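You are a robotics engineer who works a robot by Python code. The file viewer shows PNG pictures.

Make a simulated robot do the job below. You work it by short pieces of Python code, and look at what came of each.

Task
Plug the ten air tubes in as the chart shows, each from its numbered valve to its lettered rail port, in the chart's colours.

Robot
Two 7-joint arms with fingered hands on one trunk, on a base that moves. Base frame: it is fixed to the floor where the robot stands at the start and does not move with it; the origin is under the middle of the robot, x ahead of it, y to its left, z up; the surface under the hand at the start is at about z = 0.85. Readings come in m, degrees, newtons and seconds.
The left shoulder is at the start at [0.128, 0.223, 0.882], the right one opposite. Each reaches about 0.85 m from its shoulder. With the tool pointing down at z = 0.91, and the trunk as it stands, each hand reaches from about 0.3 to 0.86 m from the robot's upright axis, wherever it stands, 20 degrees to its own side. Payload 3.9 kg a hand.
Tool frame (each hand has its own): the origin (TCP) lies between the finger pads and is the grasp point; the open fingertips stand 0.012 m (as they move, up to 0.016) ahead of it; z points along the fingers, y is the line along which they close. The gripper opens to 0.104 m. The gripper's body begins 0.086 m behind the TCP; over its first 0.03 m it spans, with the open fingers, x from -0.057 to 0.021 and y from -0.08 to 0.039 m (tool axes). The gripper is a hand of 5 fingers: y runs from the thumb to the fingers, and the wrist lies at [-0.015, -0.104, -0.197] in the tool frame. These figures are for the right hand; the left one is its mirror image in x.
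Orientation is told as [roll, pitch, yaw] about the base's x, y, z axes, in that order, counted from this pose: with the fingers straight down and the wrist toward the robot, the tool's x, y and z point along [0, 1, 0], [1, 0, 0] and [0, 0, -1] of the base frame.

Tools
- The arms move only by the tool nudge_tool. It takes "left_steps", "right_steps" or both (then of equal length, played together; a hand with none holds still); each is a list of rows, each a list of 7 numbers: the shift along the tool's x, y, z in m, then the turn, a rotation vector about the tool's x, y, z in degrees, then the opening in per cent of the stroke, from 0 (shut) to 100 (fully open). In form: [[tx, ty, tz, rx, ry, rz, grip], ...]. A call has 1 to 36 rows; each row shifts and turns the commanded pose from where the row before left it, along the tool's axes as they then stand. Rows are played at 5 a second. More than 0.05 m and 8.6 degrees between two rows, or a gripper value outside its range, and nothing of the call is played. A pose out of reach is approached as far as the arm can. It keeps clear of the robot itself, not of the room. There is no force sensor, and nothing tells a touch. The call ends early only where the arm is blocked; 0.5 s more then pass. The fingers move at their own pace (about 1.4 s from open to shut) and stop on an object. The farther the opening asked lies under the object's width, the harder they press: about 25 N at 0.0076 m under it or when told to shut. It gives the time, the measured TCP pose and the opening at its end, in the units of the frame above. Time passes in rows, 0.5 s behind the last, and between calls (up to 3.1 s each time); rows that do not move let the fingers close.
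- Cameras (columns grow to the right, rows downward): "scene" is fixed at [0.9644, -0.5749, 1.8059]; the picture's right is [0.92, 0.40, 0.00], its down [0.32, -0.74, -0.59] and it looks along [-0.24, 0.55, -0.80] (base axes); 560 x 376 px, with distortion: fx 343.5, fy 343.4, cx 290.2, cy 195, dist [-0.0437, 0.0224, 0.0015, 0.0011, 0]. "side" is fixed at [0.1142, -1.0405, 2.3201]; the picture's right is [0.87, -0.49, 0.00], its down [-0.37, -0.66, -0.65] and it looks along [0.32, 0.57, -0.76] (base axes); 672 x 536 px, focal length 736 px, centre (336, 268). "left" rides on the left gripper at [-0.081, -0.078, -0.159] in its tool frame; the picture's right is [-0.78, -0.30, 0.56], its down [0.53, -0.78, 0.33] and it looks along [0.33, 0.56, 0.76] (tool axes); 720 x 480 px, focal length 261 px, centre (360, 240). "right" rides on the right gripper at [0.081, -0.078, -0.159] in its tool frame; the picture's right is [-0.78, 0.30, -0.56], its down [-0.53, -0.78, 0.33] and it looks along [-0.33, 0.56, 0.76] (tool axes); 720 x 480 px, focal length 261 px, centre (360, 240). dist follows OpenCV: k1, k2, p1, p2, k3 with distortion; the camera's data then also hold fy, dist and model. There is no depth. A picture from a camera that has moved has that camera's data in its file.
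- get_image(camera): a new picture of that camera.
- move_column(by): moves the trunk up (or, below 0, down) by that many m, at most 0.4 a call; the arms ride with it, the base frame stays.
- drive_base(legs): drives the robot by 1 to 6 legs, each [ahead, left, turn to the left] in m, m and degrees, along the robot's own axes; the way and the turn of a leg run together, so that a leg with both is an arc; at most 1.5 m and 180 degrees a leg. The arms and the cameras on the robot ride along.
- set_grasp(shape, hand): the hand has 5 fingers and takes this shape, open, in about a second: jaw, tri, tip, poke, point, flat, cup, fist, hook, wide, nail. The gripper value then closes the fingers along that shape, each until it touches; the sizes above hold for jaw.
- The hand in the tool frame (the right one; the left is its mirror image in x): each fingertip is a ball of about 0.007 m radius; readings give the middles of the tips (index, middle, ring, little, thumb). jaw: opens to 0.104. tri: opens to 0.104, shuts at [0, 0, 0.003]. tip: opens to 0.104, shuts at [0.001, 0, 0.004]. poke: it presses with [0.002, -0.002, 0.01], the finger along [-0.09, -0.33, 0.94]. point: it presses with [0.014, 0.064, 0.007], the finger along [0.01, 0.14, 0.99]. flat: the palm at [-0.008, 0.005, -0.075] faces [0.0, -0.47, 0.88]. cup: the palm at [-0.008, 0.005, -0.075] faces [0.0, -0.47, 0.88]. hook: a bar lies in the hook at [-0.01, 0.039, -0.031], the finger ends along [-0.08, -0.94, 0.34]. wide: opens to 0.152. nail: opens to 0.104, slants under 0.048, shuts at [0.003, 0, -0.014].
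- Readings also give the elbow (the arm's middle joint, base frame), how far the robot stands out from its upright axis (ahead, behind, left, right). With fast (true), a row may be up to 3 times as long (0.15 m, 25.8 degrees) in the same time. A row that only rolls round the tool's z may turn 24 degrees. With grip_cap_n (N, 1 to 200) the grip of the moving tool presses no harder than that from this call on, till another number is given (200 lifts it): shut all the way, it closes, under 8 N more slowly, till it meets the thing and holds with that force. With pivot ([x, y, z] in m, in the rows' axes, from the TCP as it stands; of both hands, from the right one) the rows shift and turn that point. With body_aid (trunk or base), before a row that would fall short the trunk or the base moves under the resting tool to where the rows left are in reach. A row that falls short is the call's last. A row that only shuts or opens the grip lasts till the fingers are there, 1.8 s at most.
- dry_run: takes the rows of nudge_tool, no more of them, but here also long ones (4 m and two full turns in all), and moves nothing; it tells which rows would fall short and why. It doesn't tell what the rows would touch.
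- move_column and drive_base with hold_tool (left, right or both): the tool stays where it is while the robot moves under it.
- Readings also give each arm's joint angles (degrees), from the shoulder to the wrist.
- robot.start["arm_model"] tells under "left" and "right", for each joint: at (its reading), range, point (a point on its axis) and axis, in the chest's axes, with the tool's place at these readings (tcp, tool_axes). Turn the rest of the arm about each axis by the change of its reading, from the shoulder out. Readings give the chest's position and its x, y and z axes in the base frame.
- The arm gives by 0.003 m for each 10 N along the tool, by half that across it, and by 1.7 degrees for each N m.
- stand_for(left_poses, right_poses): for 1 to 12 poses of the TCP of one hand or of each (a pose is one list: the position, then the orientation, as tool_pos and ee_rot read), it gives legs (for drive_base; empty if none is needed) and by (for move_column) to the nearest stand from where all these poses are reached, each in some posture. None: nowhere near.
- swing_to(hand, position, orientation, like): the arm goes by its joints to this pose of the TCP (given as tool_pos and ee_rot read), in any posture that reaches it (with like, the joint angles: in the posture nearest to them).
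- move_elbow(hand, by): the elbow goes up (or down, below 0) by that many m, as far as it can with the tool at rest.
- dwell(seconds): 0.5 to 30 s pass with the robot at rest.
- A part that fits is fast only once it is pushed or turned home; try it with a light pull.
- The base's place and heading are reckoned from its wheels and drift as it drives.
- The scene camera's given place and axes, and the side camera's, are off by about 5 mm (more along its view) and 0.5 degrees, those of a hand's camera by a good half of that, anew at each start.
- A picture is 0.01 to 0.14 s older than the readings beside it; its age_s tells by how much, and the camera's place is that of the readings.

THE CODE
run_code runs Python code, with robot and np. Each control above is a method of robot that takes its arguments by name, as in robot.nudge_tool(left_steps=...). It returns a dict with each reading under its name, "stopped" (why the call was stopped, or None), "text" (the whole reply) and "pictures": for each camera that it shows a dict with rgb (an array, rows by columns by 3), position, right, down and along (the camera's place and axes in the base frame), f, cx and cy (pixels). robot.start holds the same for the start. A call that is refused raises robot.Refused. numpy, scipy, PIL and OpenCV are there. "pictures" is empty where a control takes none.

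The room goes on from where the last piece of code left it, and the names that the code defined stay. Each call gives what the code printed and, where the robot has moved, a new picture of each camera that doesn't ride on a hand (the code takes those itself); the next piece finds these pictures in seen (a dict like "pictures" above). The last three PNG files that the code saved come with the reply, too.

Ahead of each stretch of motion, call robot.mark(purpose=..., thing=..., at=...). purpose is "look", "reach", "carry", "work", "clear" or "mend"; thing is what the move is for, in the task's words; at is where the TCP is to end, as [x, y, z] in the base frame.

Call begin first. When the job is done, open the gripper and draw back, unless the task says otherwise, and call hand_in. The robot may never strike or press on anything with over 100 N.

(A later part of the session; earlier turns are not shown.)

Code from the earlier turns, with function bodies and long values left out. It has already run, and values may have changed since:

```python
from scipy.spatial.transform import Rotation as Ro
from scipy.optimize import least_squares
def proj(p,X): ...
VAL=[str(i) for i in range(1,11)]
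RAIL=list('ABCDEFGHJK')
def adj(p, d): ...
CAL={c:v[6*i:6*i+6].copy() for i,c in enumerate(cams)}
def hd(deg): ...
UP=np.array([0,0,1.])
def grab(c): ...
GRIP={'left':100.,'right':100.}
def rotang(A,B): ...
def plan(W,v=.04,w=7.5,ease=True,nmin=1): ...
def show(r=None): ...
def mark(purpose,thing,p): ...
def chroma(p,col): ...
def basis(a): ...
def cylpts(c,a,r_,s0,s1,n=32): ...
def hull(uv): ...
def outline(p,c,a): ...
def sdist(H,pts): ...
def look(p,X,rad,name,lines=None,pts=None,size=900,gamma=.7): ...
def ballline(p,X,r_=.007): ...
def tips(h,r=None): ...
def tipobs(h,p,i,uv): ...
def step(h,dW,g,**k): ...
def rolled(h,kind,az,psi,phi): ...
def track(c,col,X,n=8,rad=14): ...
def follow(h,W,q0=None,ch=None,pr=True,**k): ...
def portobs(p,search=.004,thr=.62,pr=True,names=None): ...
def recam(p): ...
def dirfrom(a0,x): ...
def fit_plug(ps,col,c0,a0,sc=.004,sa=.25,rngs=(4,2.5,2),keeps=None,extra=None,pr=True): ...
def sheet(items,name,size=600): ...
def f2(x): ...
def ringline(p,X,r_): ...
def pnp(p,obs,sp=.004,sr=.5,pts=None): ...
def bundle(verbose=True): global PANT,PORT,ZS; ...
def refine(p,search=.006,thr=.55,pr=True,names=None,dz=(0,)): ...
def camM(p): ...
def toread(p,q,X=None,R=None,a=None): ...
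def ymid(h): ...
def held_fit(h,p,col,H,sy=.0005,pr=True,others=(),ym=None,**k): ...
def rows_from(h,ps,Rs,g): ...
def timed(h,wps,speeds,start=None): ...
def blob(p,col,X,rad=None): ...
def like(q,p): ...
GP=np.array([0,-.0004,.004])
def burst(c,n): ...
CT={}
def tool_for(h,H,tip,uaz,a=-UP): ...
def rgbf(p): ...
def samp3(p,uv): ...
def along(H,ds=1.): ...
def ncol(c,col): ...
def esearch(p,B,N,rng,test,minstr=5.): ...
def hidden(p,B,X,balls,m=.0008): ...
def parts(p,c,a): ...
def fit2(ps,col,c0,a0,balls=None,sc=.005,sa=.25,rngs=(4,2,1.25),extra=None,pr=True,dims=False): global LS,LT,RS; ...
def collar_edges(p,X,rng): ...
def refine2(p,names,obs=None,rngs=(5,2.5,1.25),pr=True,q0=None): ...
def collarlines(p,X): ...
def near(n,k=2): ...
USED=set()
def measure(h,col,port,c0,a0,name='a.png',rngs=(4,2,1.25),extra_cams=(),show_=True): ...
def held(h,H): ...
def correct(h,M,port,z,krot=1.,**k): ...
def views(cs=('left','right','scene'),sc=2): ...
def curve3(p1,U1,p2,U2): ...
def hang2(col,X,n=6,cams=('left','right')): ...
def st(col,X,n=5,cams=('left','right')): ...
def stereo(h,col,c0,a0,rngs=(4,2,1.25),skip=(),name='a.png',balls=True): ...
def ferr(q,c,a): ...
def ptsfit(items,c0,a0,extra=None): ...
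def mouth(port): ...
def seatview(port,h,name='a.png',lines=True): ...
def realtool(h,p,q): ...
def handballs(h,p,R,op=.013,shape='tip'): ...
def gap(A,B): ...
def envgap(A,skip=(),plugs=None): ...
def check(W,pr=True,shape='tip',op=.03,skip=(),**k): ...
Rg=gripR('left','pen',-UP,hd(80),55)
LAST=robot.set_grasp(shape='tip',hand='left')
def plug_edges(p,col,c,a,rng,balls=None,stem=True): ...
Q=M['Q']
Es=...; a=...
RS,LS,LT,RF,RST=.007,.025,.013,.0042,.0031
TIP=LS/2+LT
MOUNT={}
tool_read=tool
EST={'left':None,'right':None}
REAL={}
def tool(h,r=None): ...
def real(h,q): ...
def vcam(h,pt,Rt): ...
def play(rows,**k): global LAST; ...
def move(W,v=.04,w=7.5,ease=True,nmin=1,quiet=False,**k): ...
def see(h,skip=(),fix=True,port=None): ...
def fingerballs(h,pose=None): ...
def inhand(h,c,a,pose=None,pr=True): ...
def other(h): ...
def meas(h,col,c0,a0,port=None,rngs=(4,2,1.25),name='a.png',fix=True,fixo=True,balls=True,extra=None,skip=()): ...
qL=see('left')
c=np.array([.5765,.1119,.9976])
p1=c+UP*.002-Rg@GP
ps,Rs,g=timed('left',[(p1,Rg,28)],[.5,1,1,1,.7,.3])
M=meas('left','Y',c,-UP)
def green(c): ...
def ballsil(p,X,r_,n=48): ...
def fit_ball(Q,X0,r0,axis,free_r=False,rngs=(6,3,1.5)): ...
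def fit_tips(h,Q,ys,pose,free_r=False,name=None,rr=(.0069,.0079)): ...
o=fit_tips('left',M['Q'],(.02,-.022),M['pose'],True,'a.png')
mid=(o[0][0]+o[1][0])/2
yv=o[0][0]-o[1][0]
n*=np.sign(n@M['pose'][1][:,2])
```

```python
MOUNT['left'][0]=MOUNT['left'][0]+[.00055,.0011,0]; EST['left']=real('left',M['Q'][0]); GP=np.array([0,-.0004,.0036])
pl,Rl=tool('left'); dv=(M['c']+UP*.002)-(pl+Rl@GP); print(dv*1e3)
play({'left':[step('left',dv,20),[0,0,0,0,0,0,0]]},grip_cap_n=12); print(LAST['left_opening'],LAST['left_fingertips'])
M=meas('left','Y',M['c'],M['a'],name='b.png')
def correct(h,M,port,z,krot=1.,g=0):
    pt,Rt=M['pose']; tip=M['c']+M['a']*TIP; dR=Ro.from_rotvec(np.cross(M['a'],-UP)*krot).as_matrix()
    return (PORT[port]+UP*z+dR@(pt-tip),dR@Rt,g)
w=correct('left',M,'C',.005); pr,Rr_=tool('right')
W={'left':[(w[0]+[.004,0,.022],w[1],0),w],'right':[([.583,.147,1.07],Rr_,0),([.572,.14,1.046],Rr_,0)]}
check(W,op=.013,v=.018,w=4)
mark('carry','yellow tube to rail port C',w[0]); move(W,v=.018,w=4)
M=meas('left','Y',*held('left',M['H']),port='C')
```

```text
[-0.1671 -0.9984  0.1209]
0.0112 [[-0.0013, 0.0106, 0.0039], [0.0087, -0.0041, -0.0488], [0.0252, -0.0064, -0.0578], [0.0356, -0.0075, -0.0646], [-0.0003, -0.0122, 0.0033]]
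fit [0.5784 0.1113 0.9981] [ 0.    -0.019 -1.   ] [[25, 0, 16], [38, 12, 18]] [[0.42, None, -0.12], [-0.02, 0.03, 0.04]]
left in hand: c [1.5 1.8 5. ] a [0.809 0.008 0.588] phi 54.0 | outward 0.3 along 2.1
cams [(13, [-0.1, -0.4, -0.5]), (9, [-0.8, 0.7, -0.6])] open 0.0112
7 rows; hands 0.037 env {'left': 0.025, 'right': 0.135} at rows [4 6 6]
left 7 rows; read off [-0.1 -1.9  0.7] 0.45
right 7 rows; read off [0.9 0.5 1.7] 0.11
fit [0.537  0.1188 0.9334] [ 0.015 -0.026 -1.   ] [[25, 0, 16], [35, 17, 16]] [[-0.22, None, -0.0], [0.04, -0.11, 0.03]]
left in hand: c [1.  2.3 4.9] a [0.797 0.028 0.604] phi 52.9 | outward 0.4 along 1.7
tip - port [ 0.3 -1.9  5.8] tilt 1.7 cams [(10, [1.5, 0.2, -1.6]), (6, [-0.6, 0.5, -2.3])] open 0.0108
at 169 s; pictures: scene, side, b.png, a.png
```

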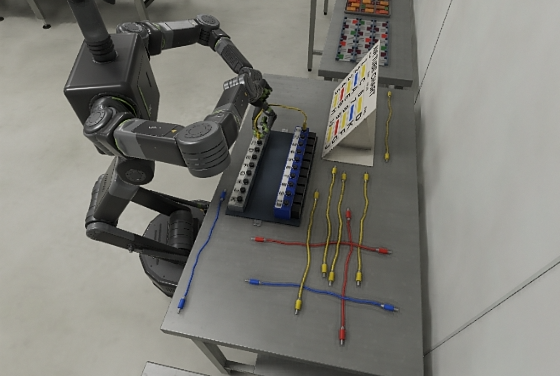

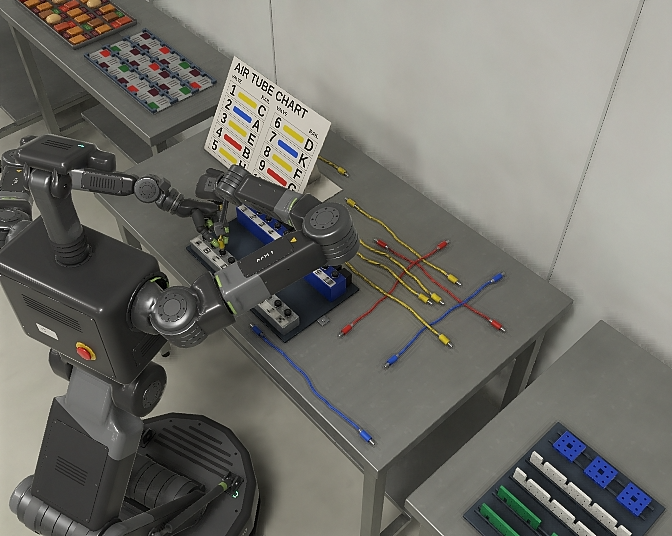

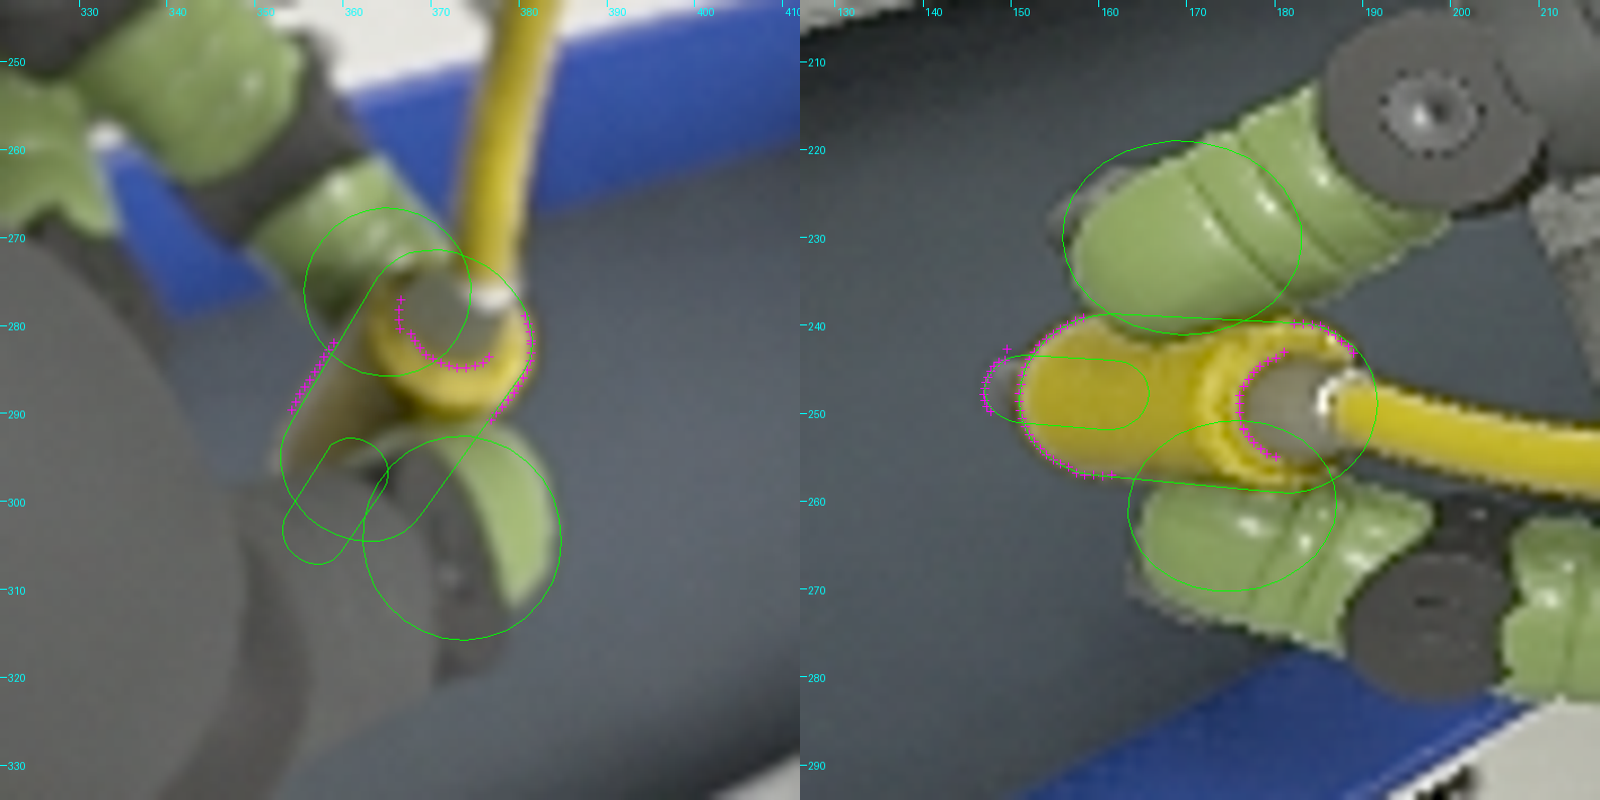

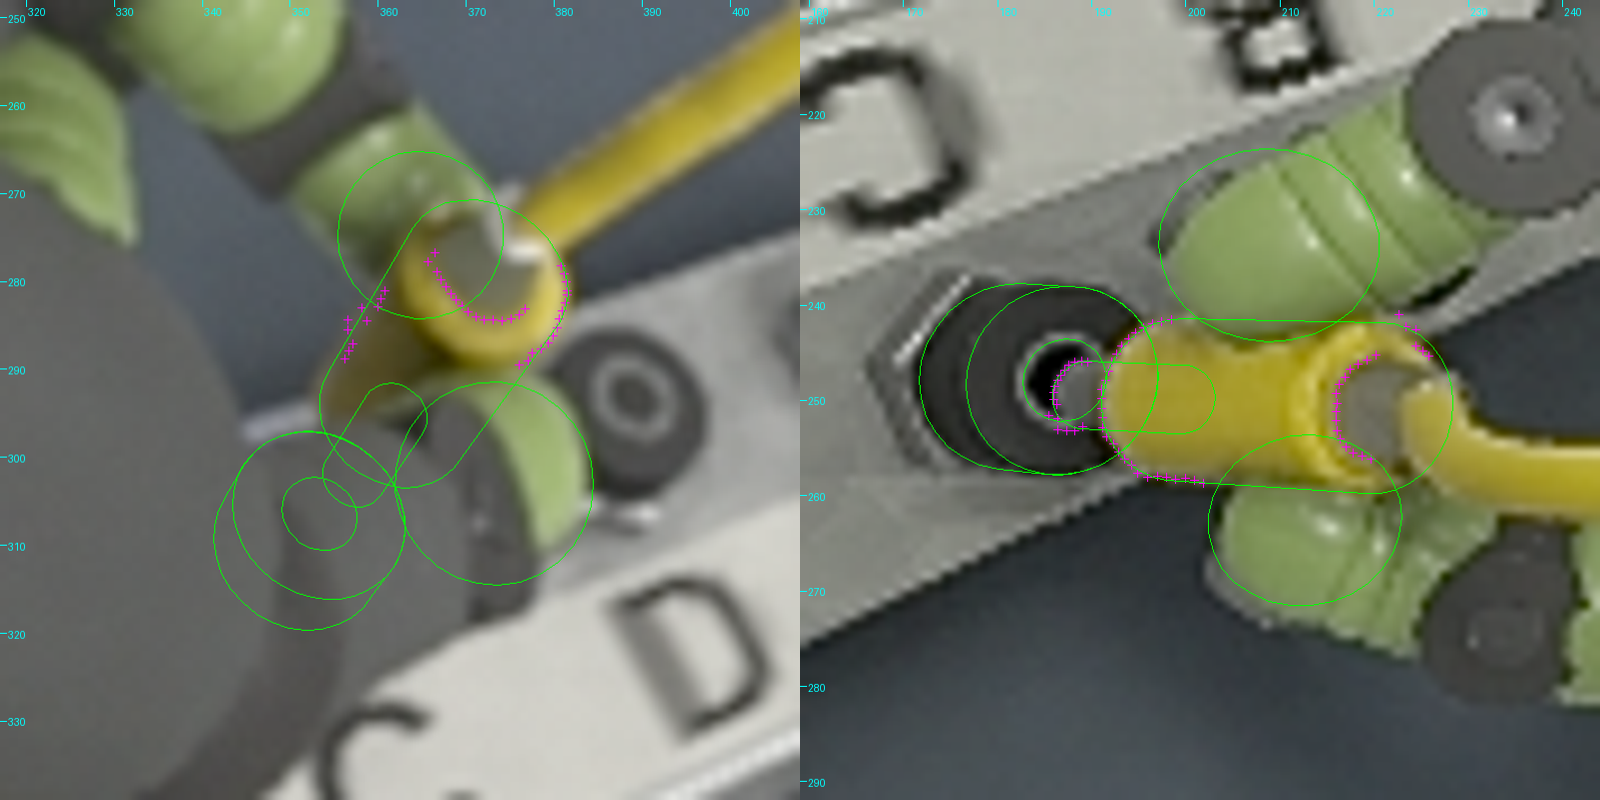

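```python
w=correct('left',M,'C',.0012,krot=.7)
mark('work','yellow tube into rail port C',w[0]-UP*.014)
move({'left':[w]},nmin=2,grip_cap_n=25)
M=meas('left','Y',*held('left',M['H']),port='C'); print(LAST['left_fingertips'])
```

```text
left 2 rows; read off [ 1.5 -2.3 -0.5] 0.19
fit [0.5369 0.1204 0.9284] [-0.028  0.022 -0.999] [[20, 0, 12], [32, 16, 15]] [[-0.05, None, -0.07], [0.0, -0.02, -0.04]]
left in hand: c [1.3 2.4 4.9] a [ 0.811 -0.015  0.585] phi 54.2 | outward 0.3 along 1.7
tip - port [-0.9  0.8  0.9] tilt 2.0 cams [(11, [-0.3, -0.4, 0.4]), (6, [-0.5, 0.6, -2.3])] open 0.0088
[[-0.0008, 0.0115, 0.0036], [0.0081, -0.0021, -0.0583], [0.0242, -0.0042, -0.066], [0.0372, -0.0043, -0.0703], [-0.0017, -0.0105, 0.0025]]
at 170 s; pictures: scene, side, a.png
```

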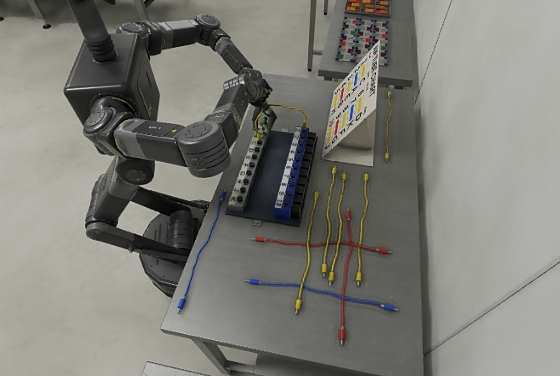

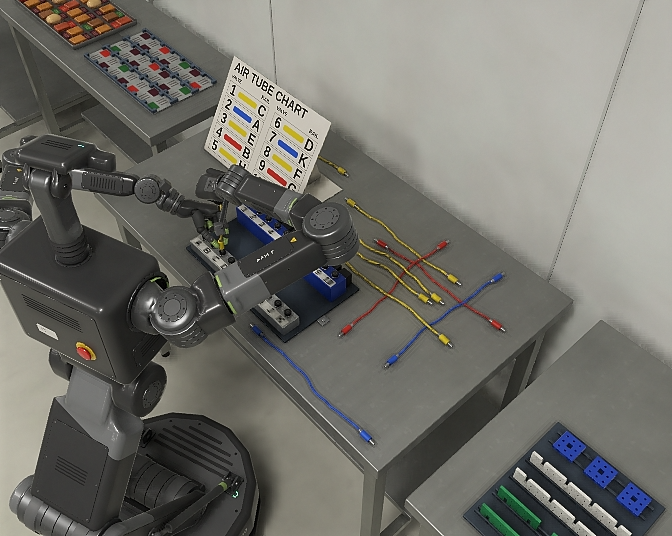

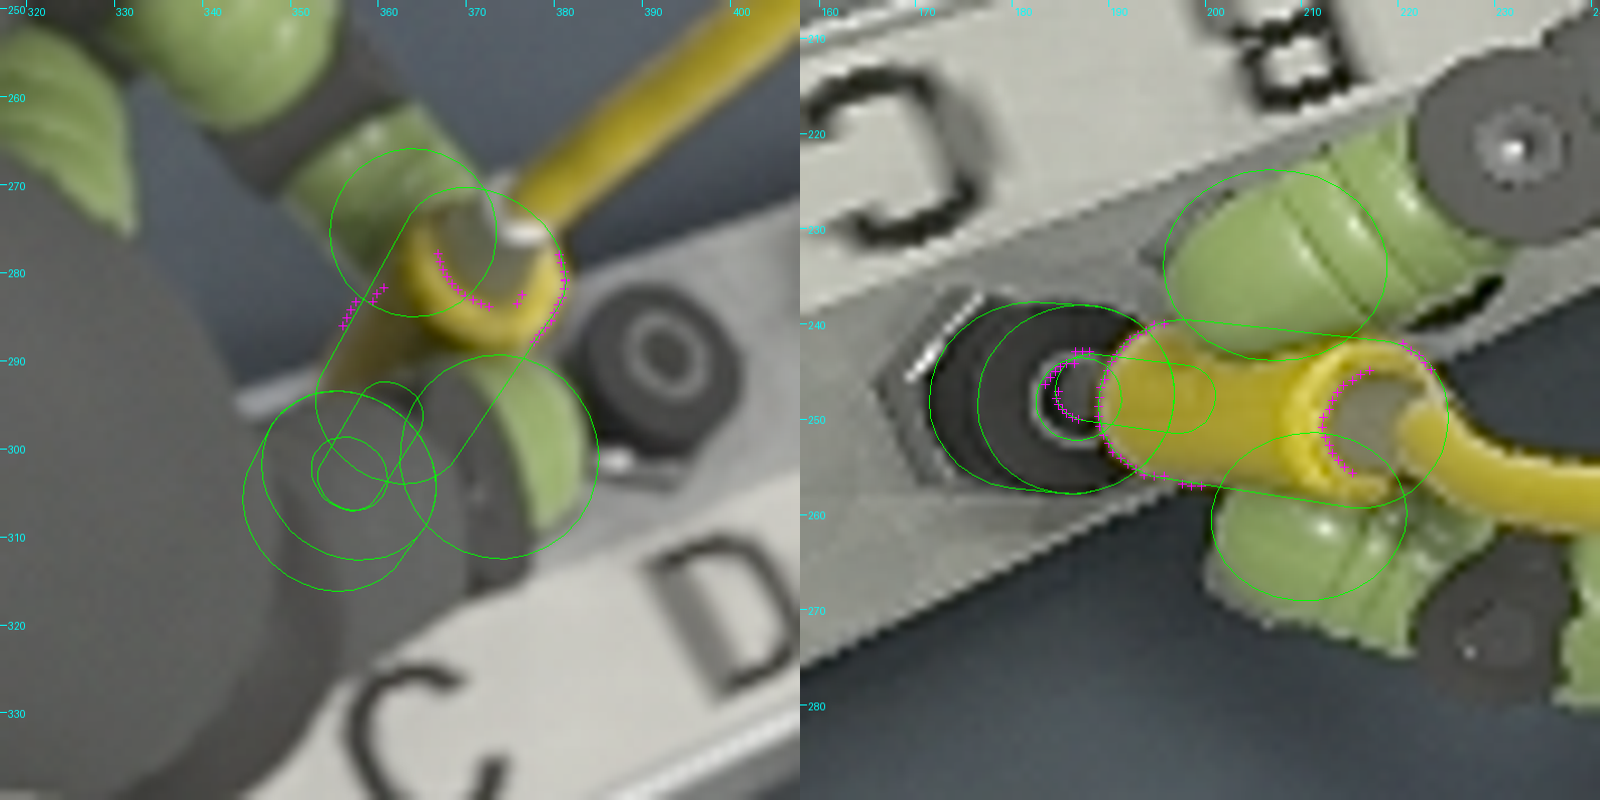

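```python
def force(h):
    d=(REAL[h][0]-EST[h][0])*1e3; print('give',d.round(1),'turn',np.degrees(Ro.from_matrix(REAL[h][1]@EST[h][1].T).as_rotvec()).round(2)); return d
def inport(port): 
    def g(c,a):
        t=(PORT[port][2]-.002-c[2])/a[2]; return ((c+a*t)-PORT[port])[:2]/.0007
    return g
play({'left':[step('left',[.0005,-.0004,-.002],0),step('left',[0,0,-.005],0),step('left',[0,0,-.006],0)]})
M=meas('left','Y',M['c']-UP*.007,-UP,port='C',fix=False,extra=inport('C'),rngs=(5,3,2,1.25)); force('left'); print(LAST['left_fingertips'])
```

```text
fit [0.5382 0.1193 0.921 ] [-0.07   0.016 -0.997] [[22, 0, 16], [58, 5, 16]] [[-0.0, None, -0.11], [0.02, 1.15, -0.06]]
left in hand: c [-0.3  2.2  4.6] a [ 0.803 -0.062  0.593] phi 53.6 | outward 1.0 along 0.2
tip - port [-0.7 -0.4 -6.5] tilt 4.1 cams [(11, [-0.9, 0.3, -0.5]), (6, [-0.4, 0.5, -2.3])] open 0.0089
give [ 1.1 -0.   4.2] turn [-0.21 -0.28  0.04]
[[-0.0008, 0.0115, 0.0036], [0.0081, -0.0021, -0.0583], [0.0242, -0.0042, -0.066], [0.0372, -0.0043, -0.0703], [-0.002, -0.011, 0.0033]]
at 171 s; pictures: scene, side, a.png
```

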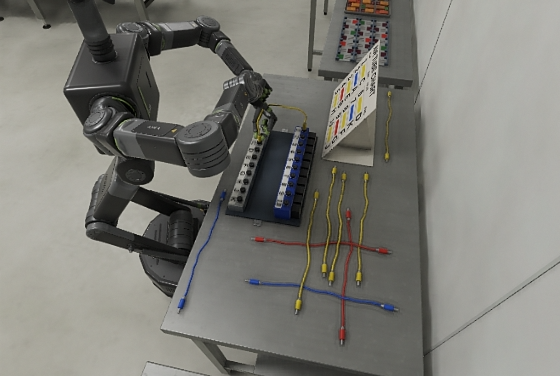

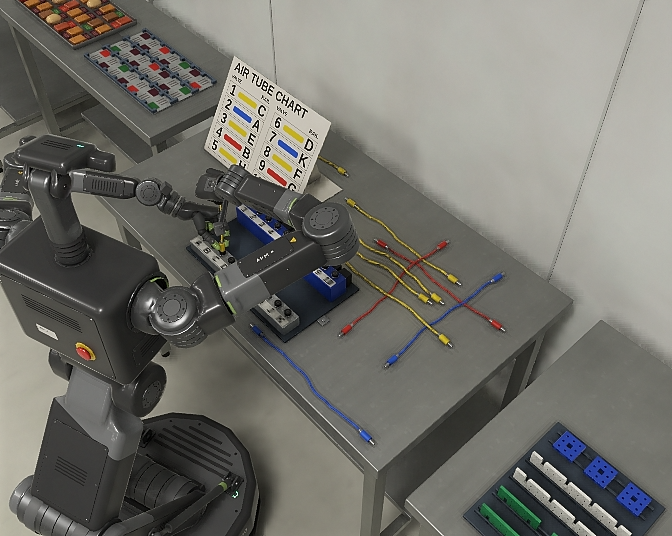

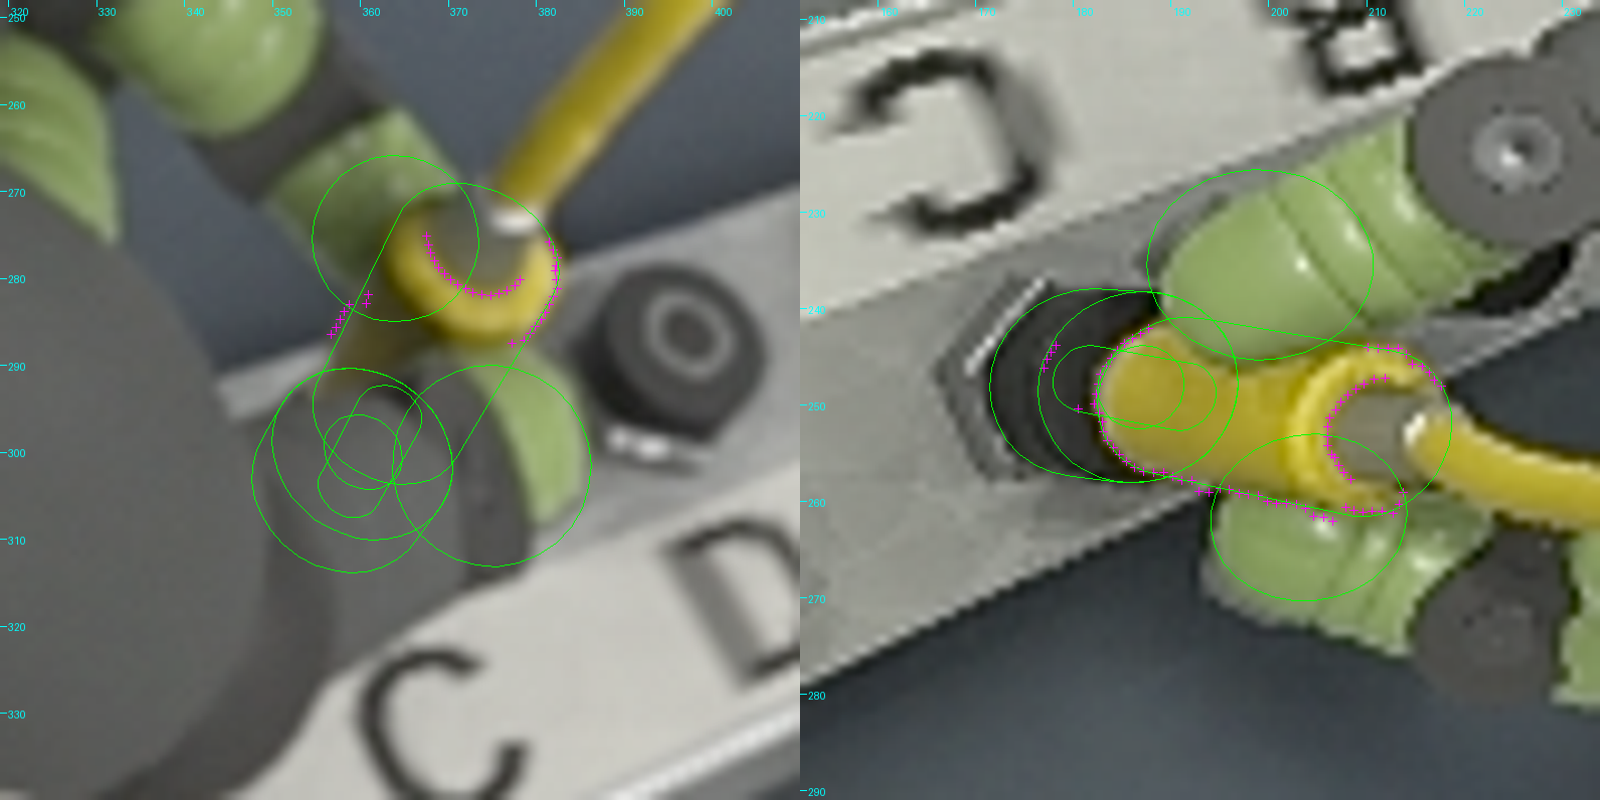

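```python
play({'left':[step('left',[-.0013,.0004,-.004],0),step('left',[0,0,-.004],0),step('left',[0,0,-.004],0)]})
M=meas('left','Y',PORT['C']+UP*.013,-UP,port='C',fix=False,extra=inport('C'),rngs=(5,3,2,1.25)); force('left'); print(LAST['left_fingertips'])
```

```text
fit [0.5378 0.1196 0.9153] [-0.05  -0.003 -0.999] [[39, 0, 17], [56, 10, 16]] [[-0.06, None, 0.06], [-0.02, 1.0, -0.07]]
left in hand: c [-1.4  2.2  4. ] a [ 0.797 -0.047  0.602] phi 53.0 | outward 1.2 along -1.0
tip - port [ -0.6  -0.6 -12.3] tilt 2.9 cams [(10, [0.4, -0.7, 0.7]), (6, [-0.8, -0.3, -0.1])] open 0.0091
give [1.9 0.1 9.1] turn [-0.48 -0.7   0.22]
[[-0.0008, 0.0115, 0.0036], [0.0081, -0.0021, -0.0583], [0.0242, -0.0042, -0.066], [0.0372, -0.0043, -0.0703], [-0.0029, -0.0112, 0.0034]]
at 172 s; pictures: scene, side, a.png
```

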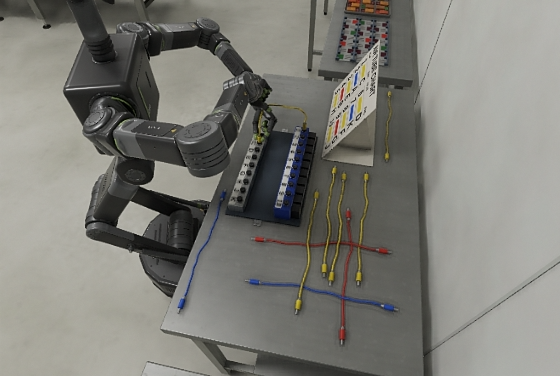

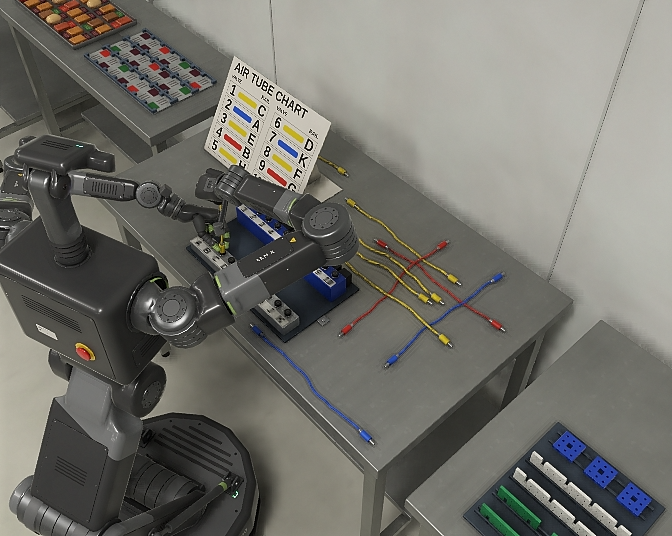

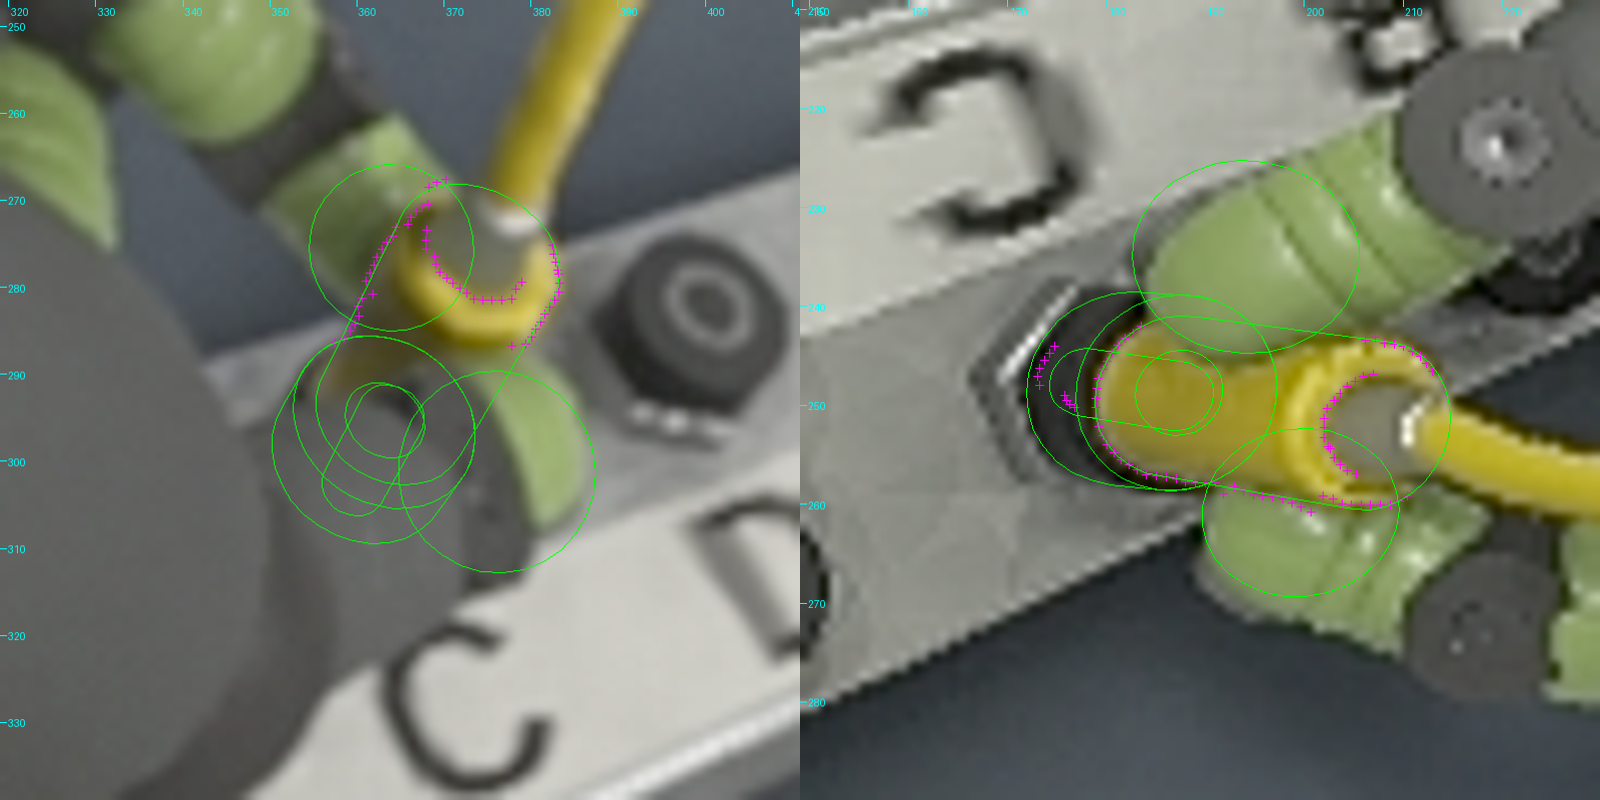

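```python
play({'left':[step('left',[0,0,.007],0),step('left',[0,0,.0055],0)]})
M=meas('left','Y',PORT['C']+UP*.013,-UP,port='C',fix=False,extra=inport('C'),rngs=(3,2,1.25)); force('left'); print(LAST['left_fingertips'])
```

```text
fit [0.5371 0.1199 0.9155] [-0.019 -0.025 -1.   ] [[19, 0, 13], [33, 7, 16]] [[-0.08, None, -0.09], [-0.01, 1.2, 0.03]]
left in hand: c [1.  2.6 4.9] a [0.784 0.005 0.62 ] phi 51.7 | outward 0.5 along 1.6
tip - port [ -0.4  -0.8 -12.1] tilt 1.8 cams [(10, [0.4, -0.3, -0.3]), (6, [-0.7, 0.1, -1.1])] open 0.0088
give [ 0.8 -0.2 -0.7] turn [0.05 0.17 0.15]
[[-0.0008, 0.0115, 0.0036], [0.0081, -0.0021, -0.0583], [0.0242, -0.0042, -0.066], [0.0372, -0.0043, -0.0703], [-0.0021, -0.0106, 0.0015]]
at 173 s; pictures: scene, side, a.png
```

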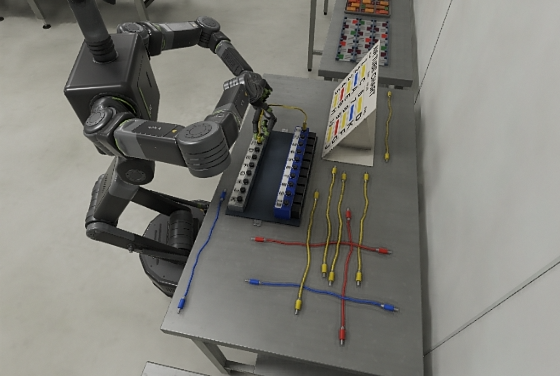

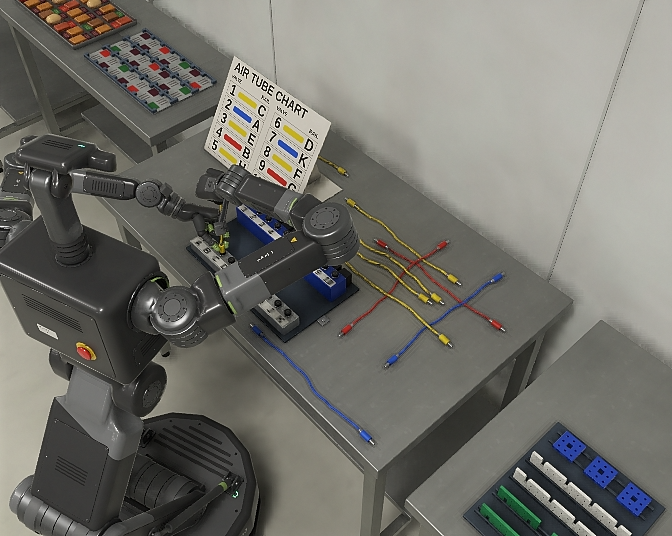

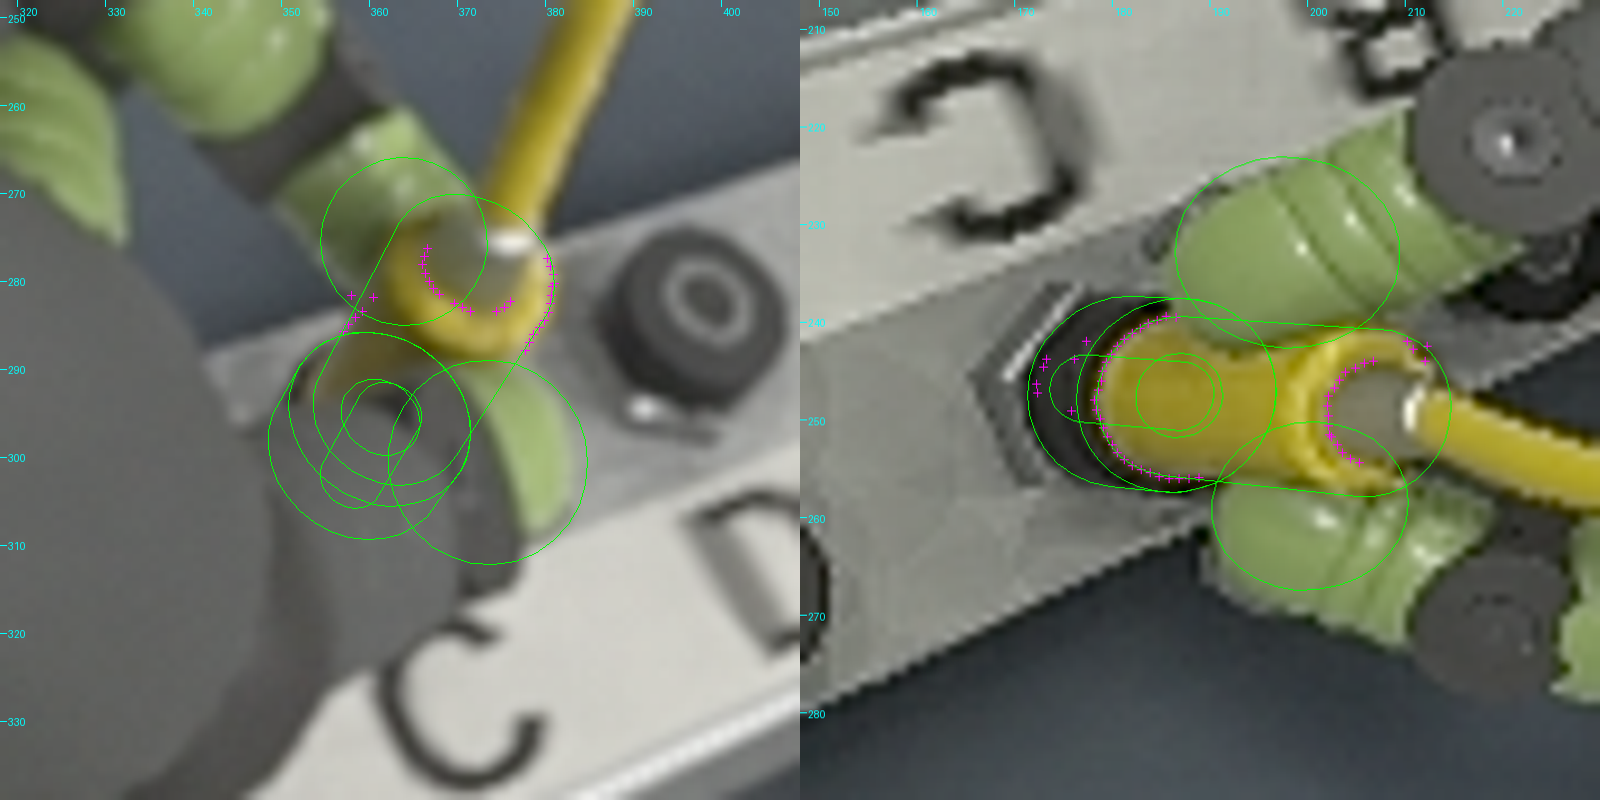

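```python
play({'left':[step('left',[0,0,.003],0)]})
M=meas('left','Y',PORT['C']+UP*.013,-UP,port='C',fix=False,extra=inport('C'),rngs=(3,2,1.25)); force('left'); print(LAST['left_fingertips'])
```

```text
fit [0.5366 0.1202 0.9155] [ 0.007 -0.025 -1.   ] [[22, 0, 16], [31, 4, 16]] [[-0.23, None, -0.12], [0.01, -0.15, 0.03]]
left in hand: c [2.  2.7 5.2] a [0.785 0.033 0.619] phi 51.8 | outward -0.0 along 2.7
tip - port [ -0.3  -0.6 -12.1] tilt 1.5 cams [(11, [-0.8, -0.3, -0.4]), (6, [-0.8, 0.2, -1.0])] open 0.0085
give [ 0.1 -0.4 -2.6] turn [0.17 0.28 0.07]
[[-0.001, 0.0117, 0.004], [0.0081, -0.0021, -0.0583], [0.0242, -0.0042, -0.066], [0.0372, -0.0043, -0.0703], [0.001, -0.0096, 0.0019]]
at 173 s; pictures: scene, side, a.png
```

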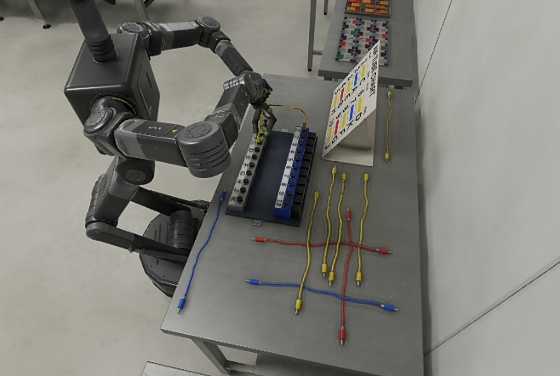

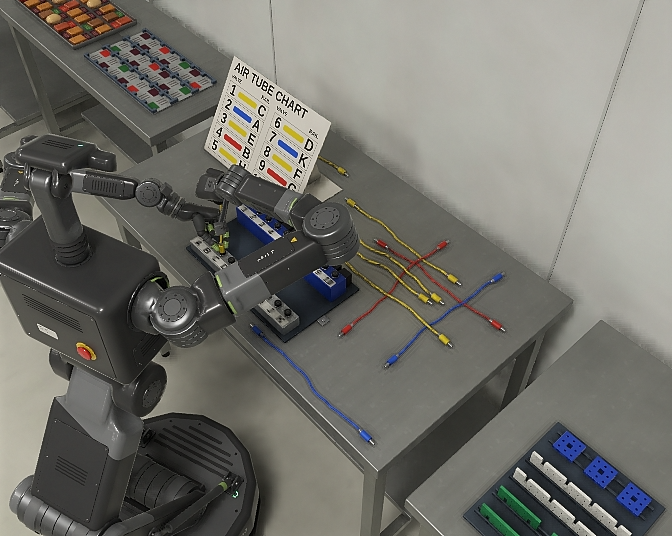

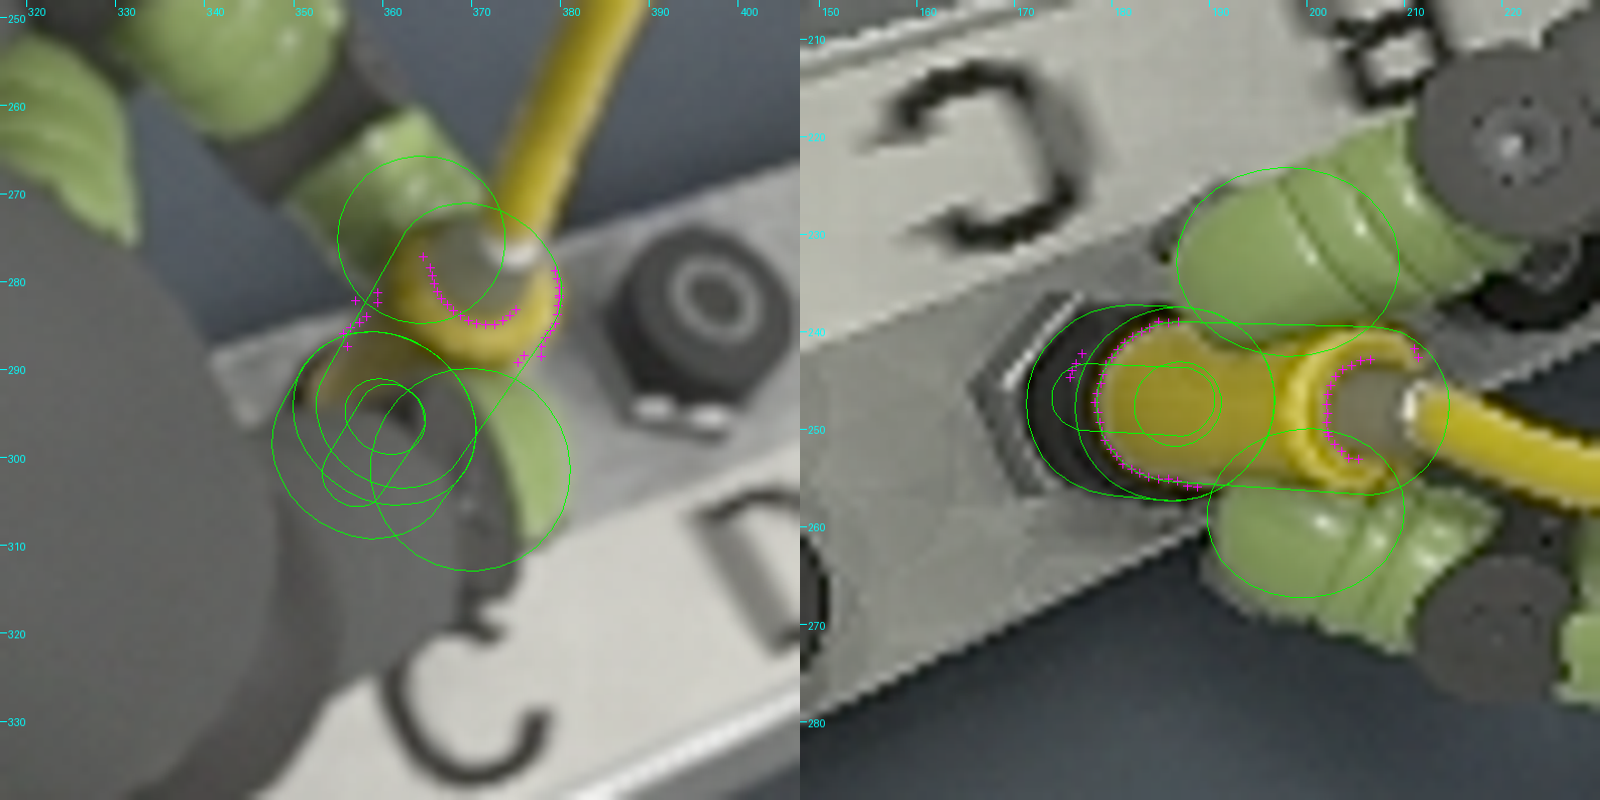

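```python
USED.add('C')
pl,Rl=tool('left'); pr,Rr_=tool('right')
mark('clear','yellow tube 1 to C',pl+hd(80)*.05+UP*.035)
rl=rows_from('left',[pl-UP*.002,pl-UP*.002]+[pl+(hd(80)*.05+UP*.035)*t for t in(.05,.25,.55,.85,1)],[Rl]*7,[15,28,28,28,28,28,28])
rr=rows_from('right',[pr,pr]+[pr+(-Rr_[:,2]*.05+[-.025,-.03,-.01])*t*np.array([t**.5,t**.5,1]) for t in(.05,.25,.55,.85,1)],[Rr_]*7,[15,28,28,28,28,28,28])
play({'left':rl,'right':rr}); show()
pL,pR,pS=views()
```

```text
left: p [0.5439 0.1723 0.9585] open 0.029 q [70.1, 49.4, -85.2, 102.7, 116.1, -30.2, 17.1] elbow [0.214 0.504 1.119]
right: p [0.5247 0.0967 1.0779] open 0.0298 q [117.6, 45.3, -107.3, 131.6, 76.6, -35.6, -11.5] elbow [ 0.522 -0.341  1.298]
t 175.9 stopped None chest z 1.1983
at 176 s; pictures: scene, side, a.png, b.png, c.png
```

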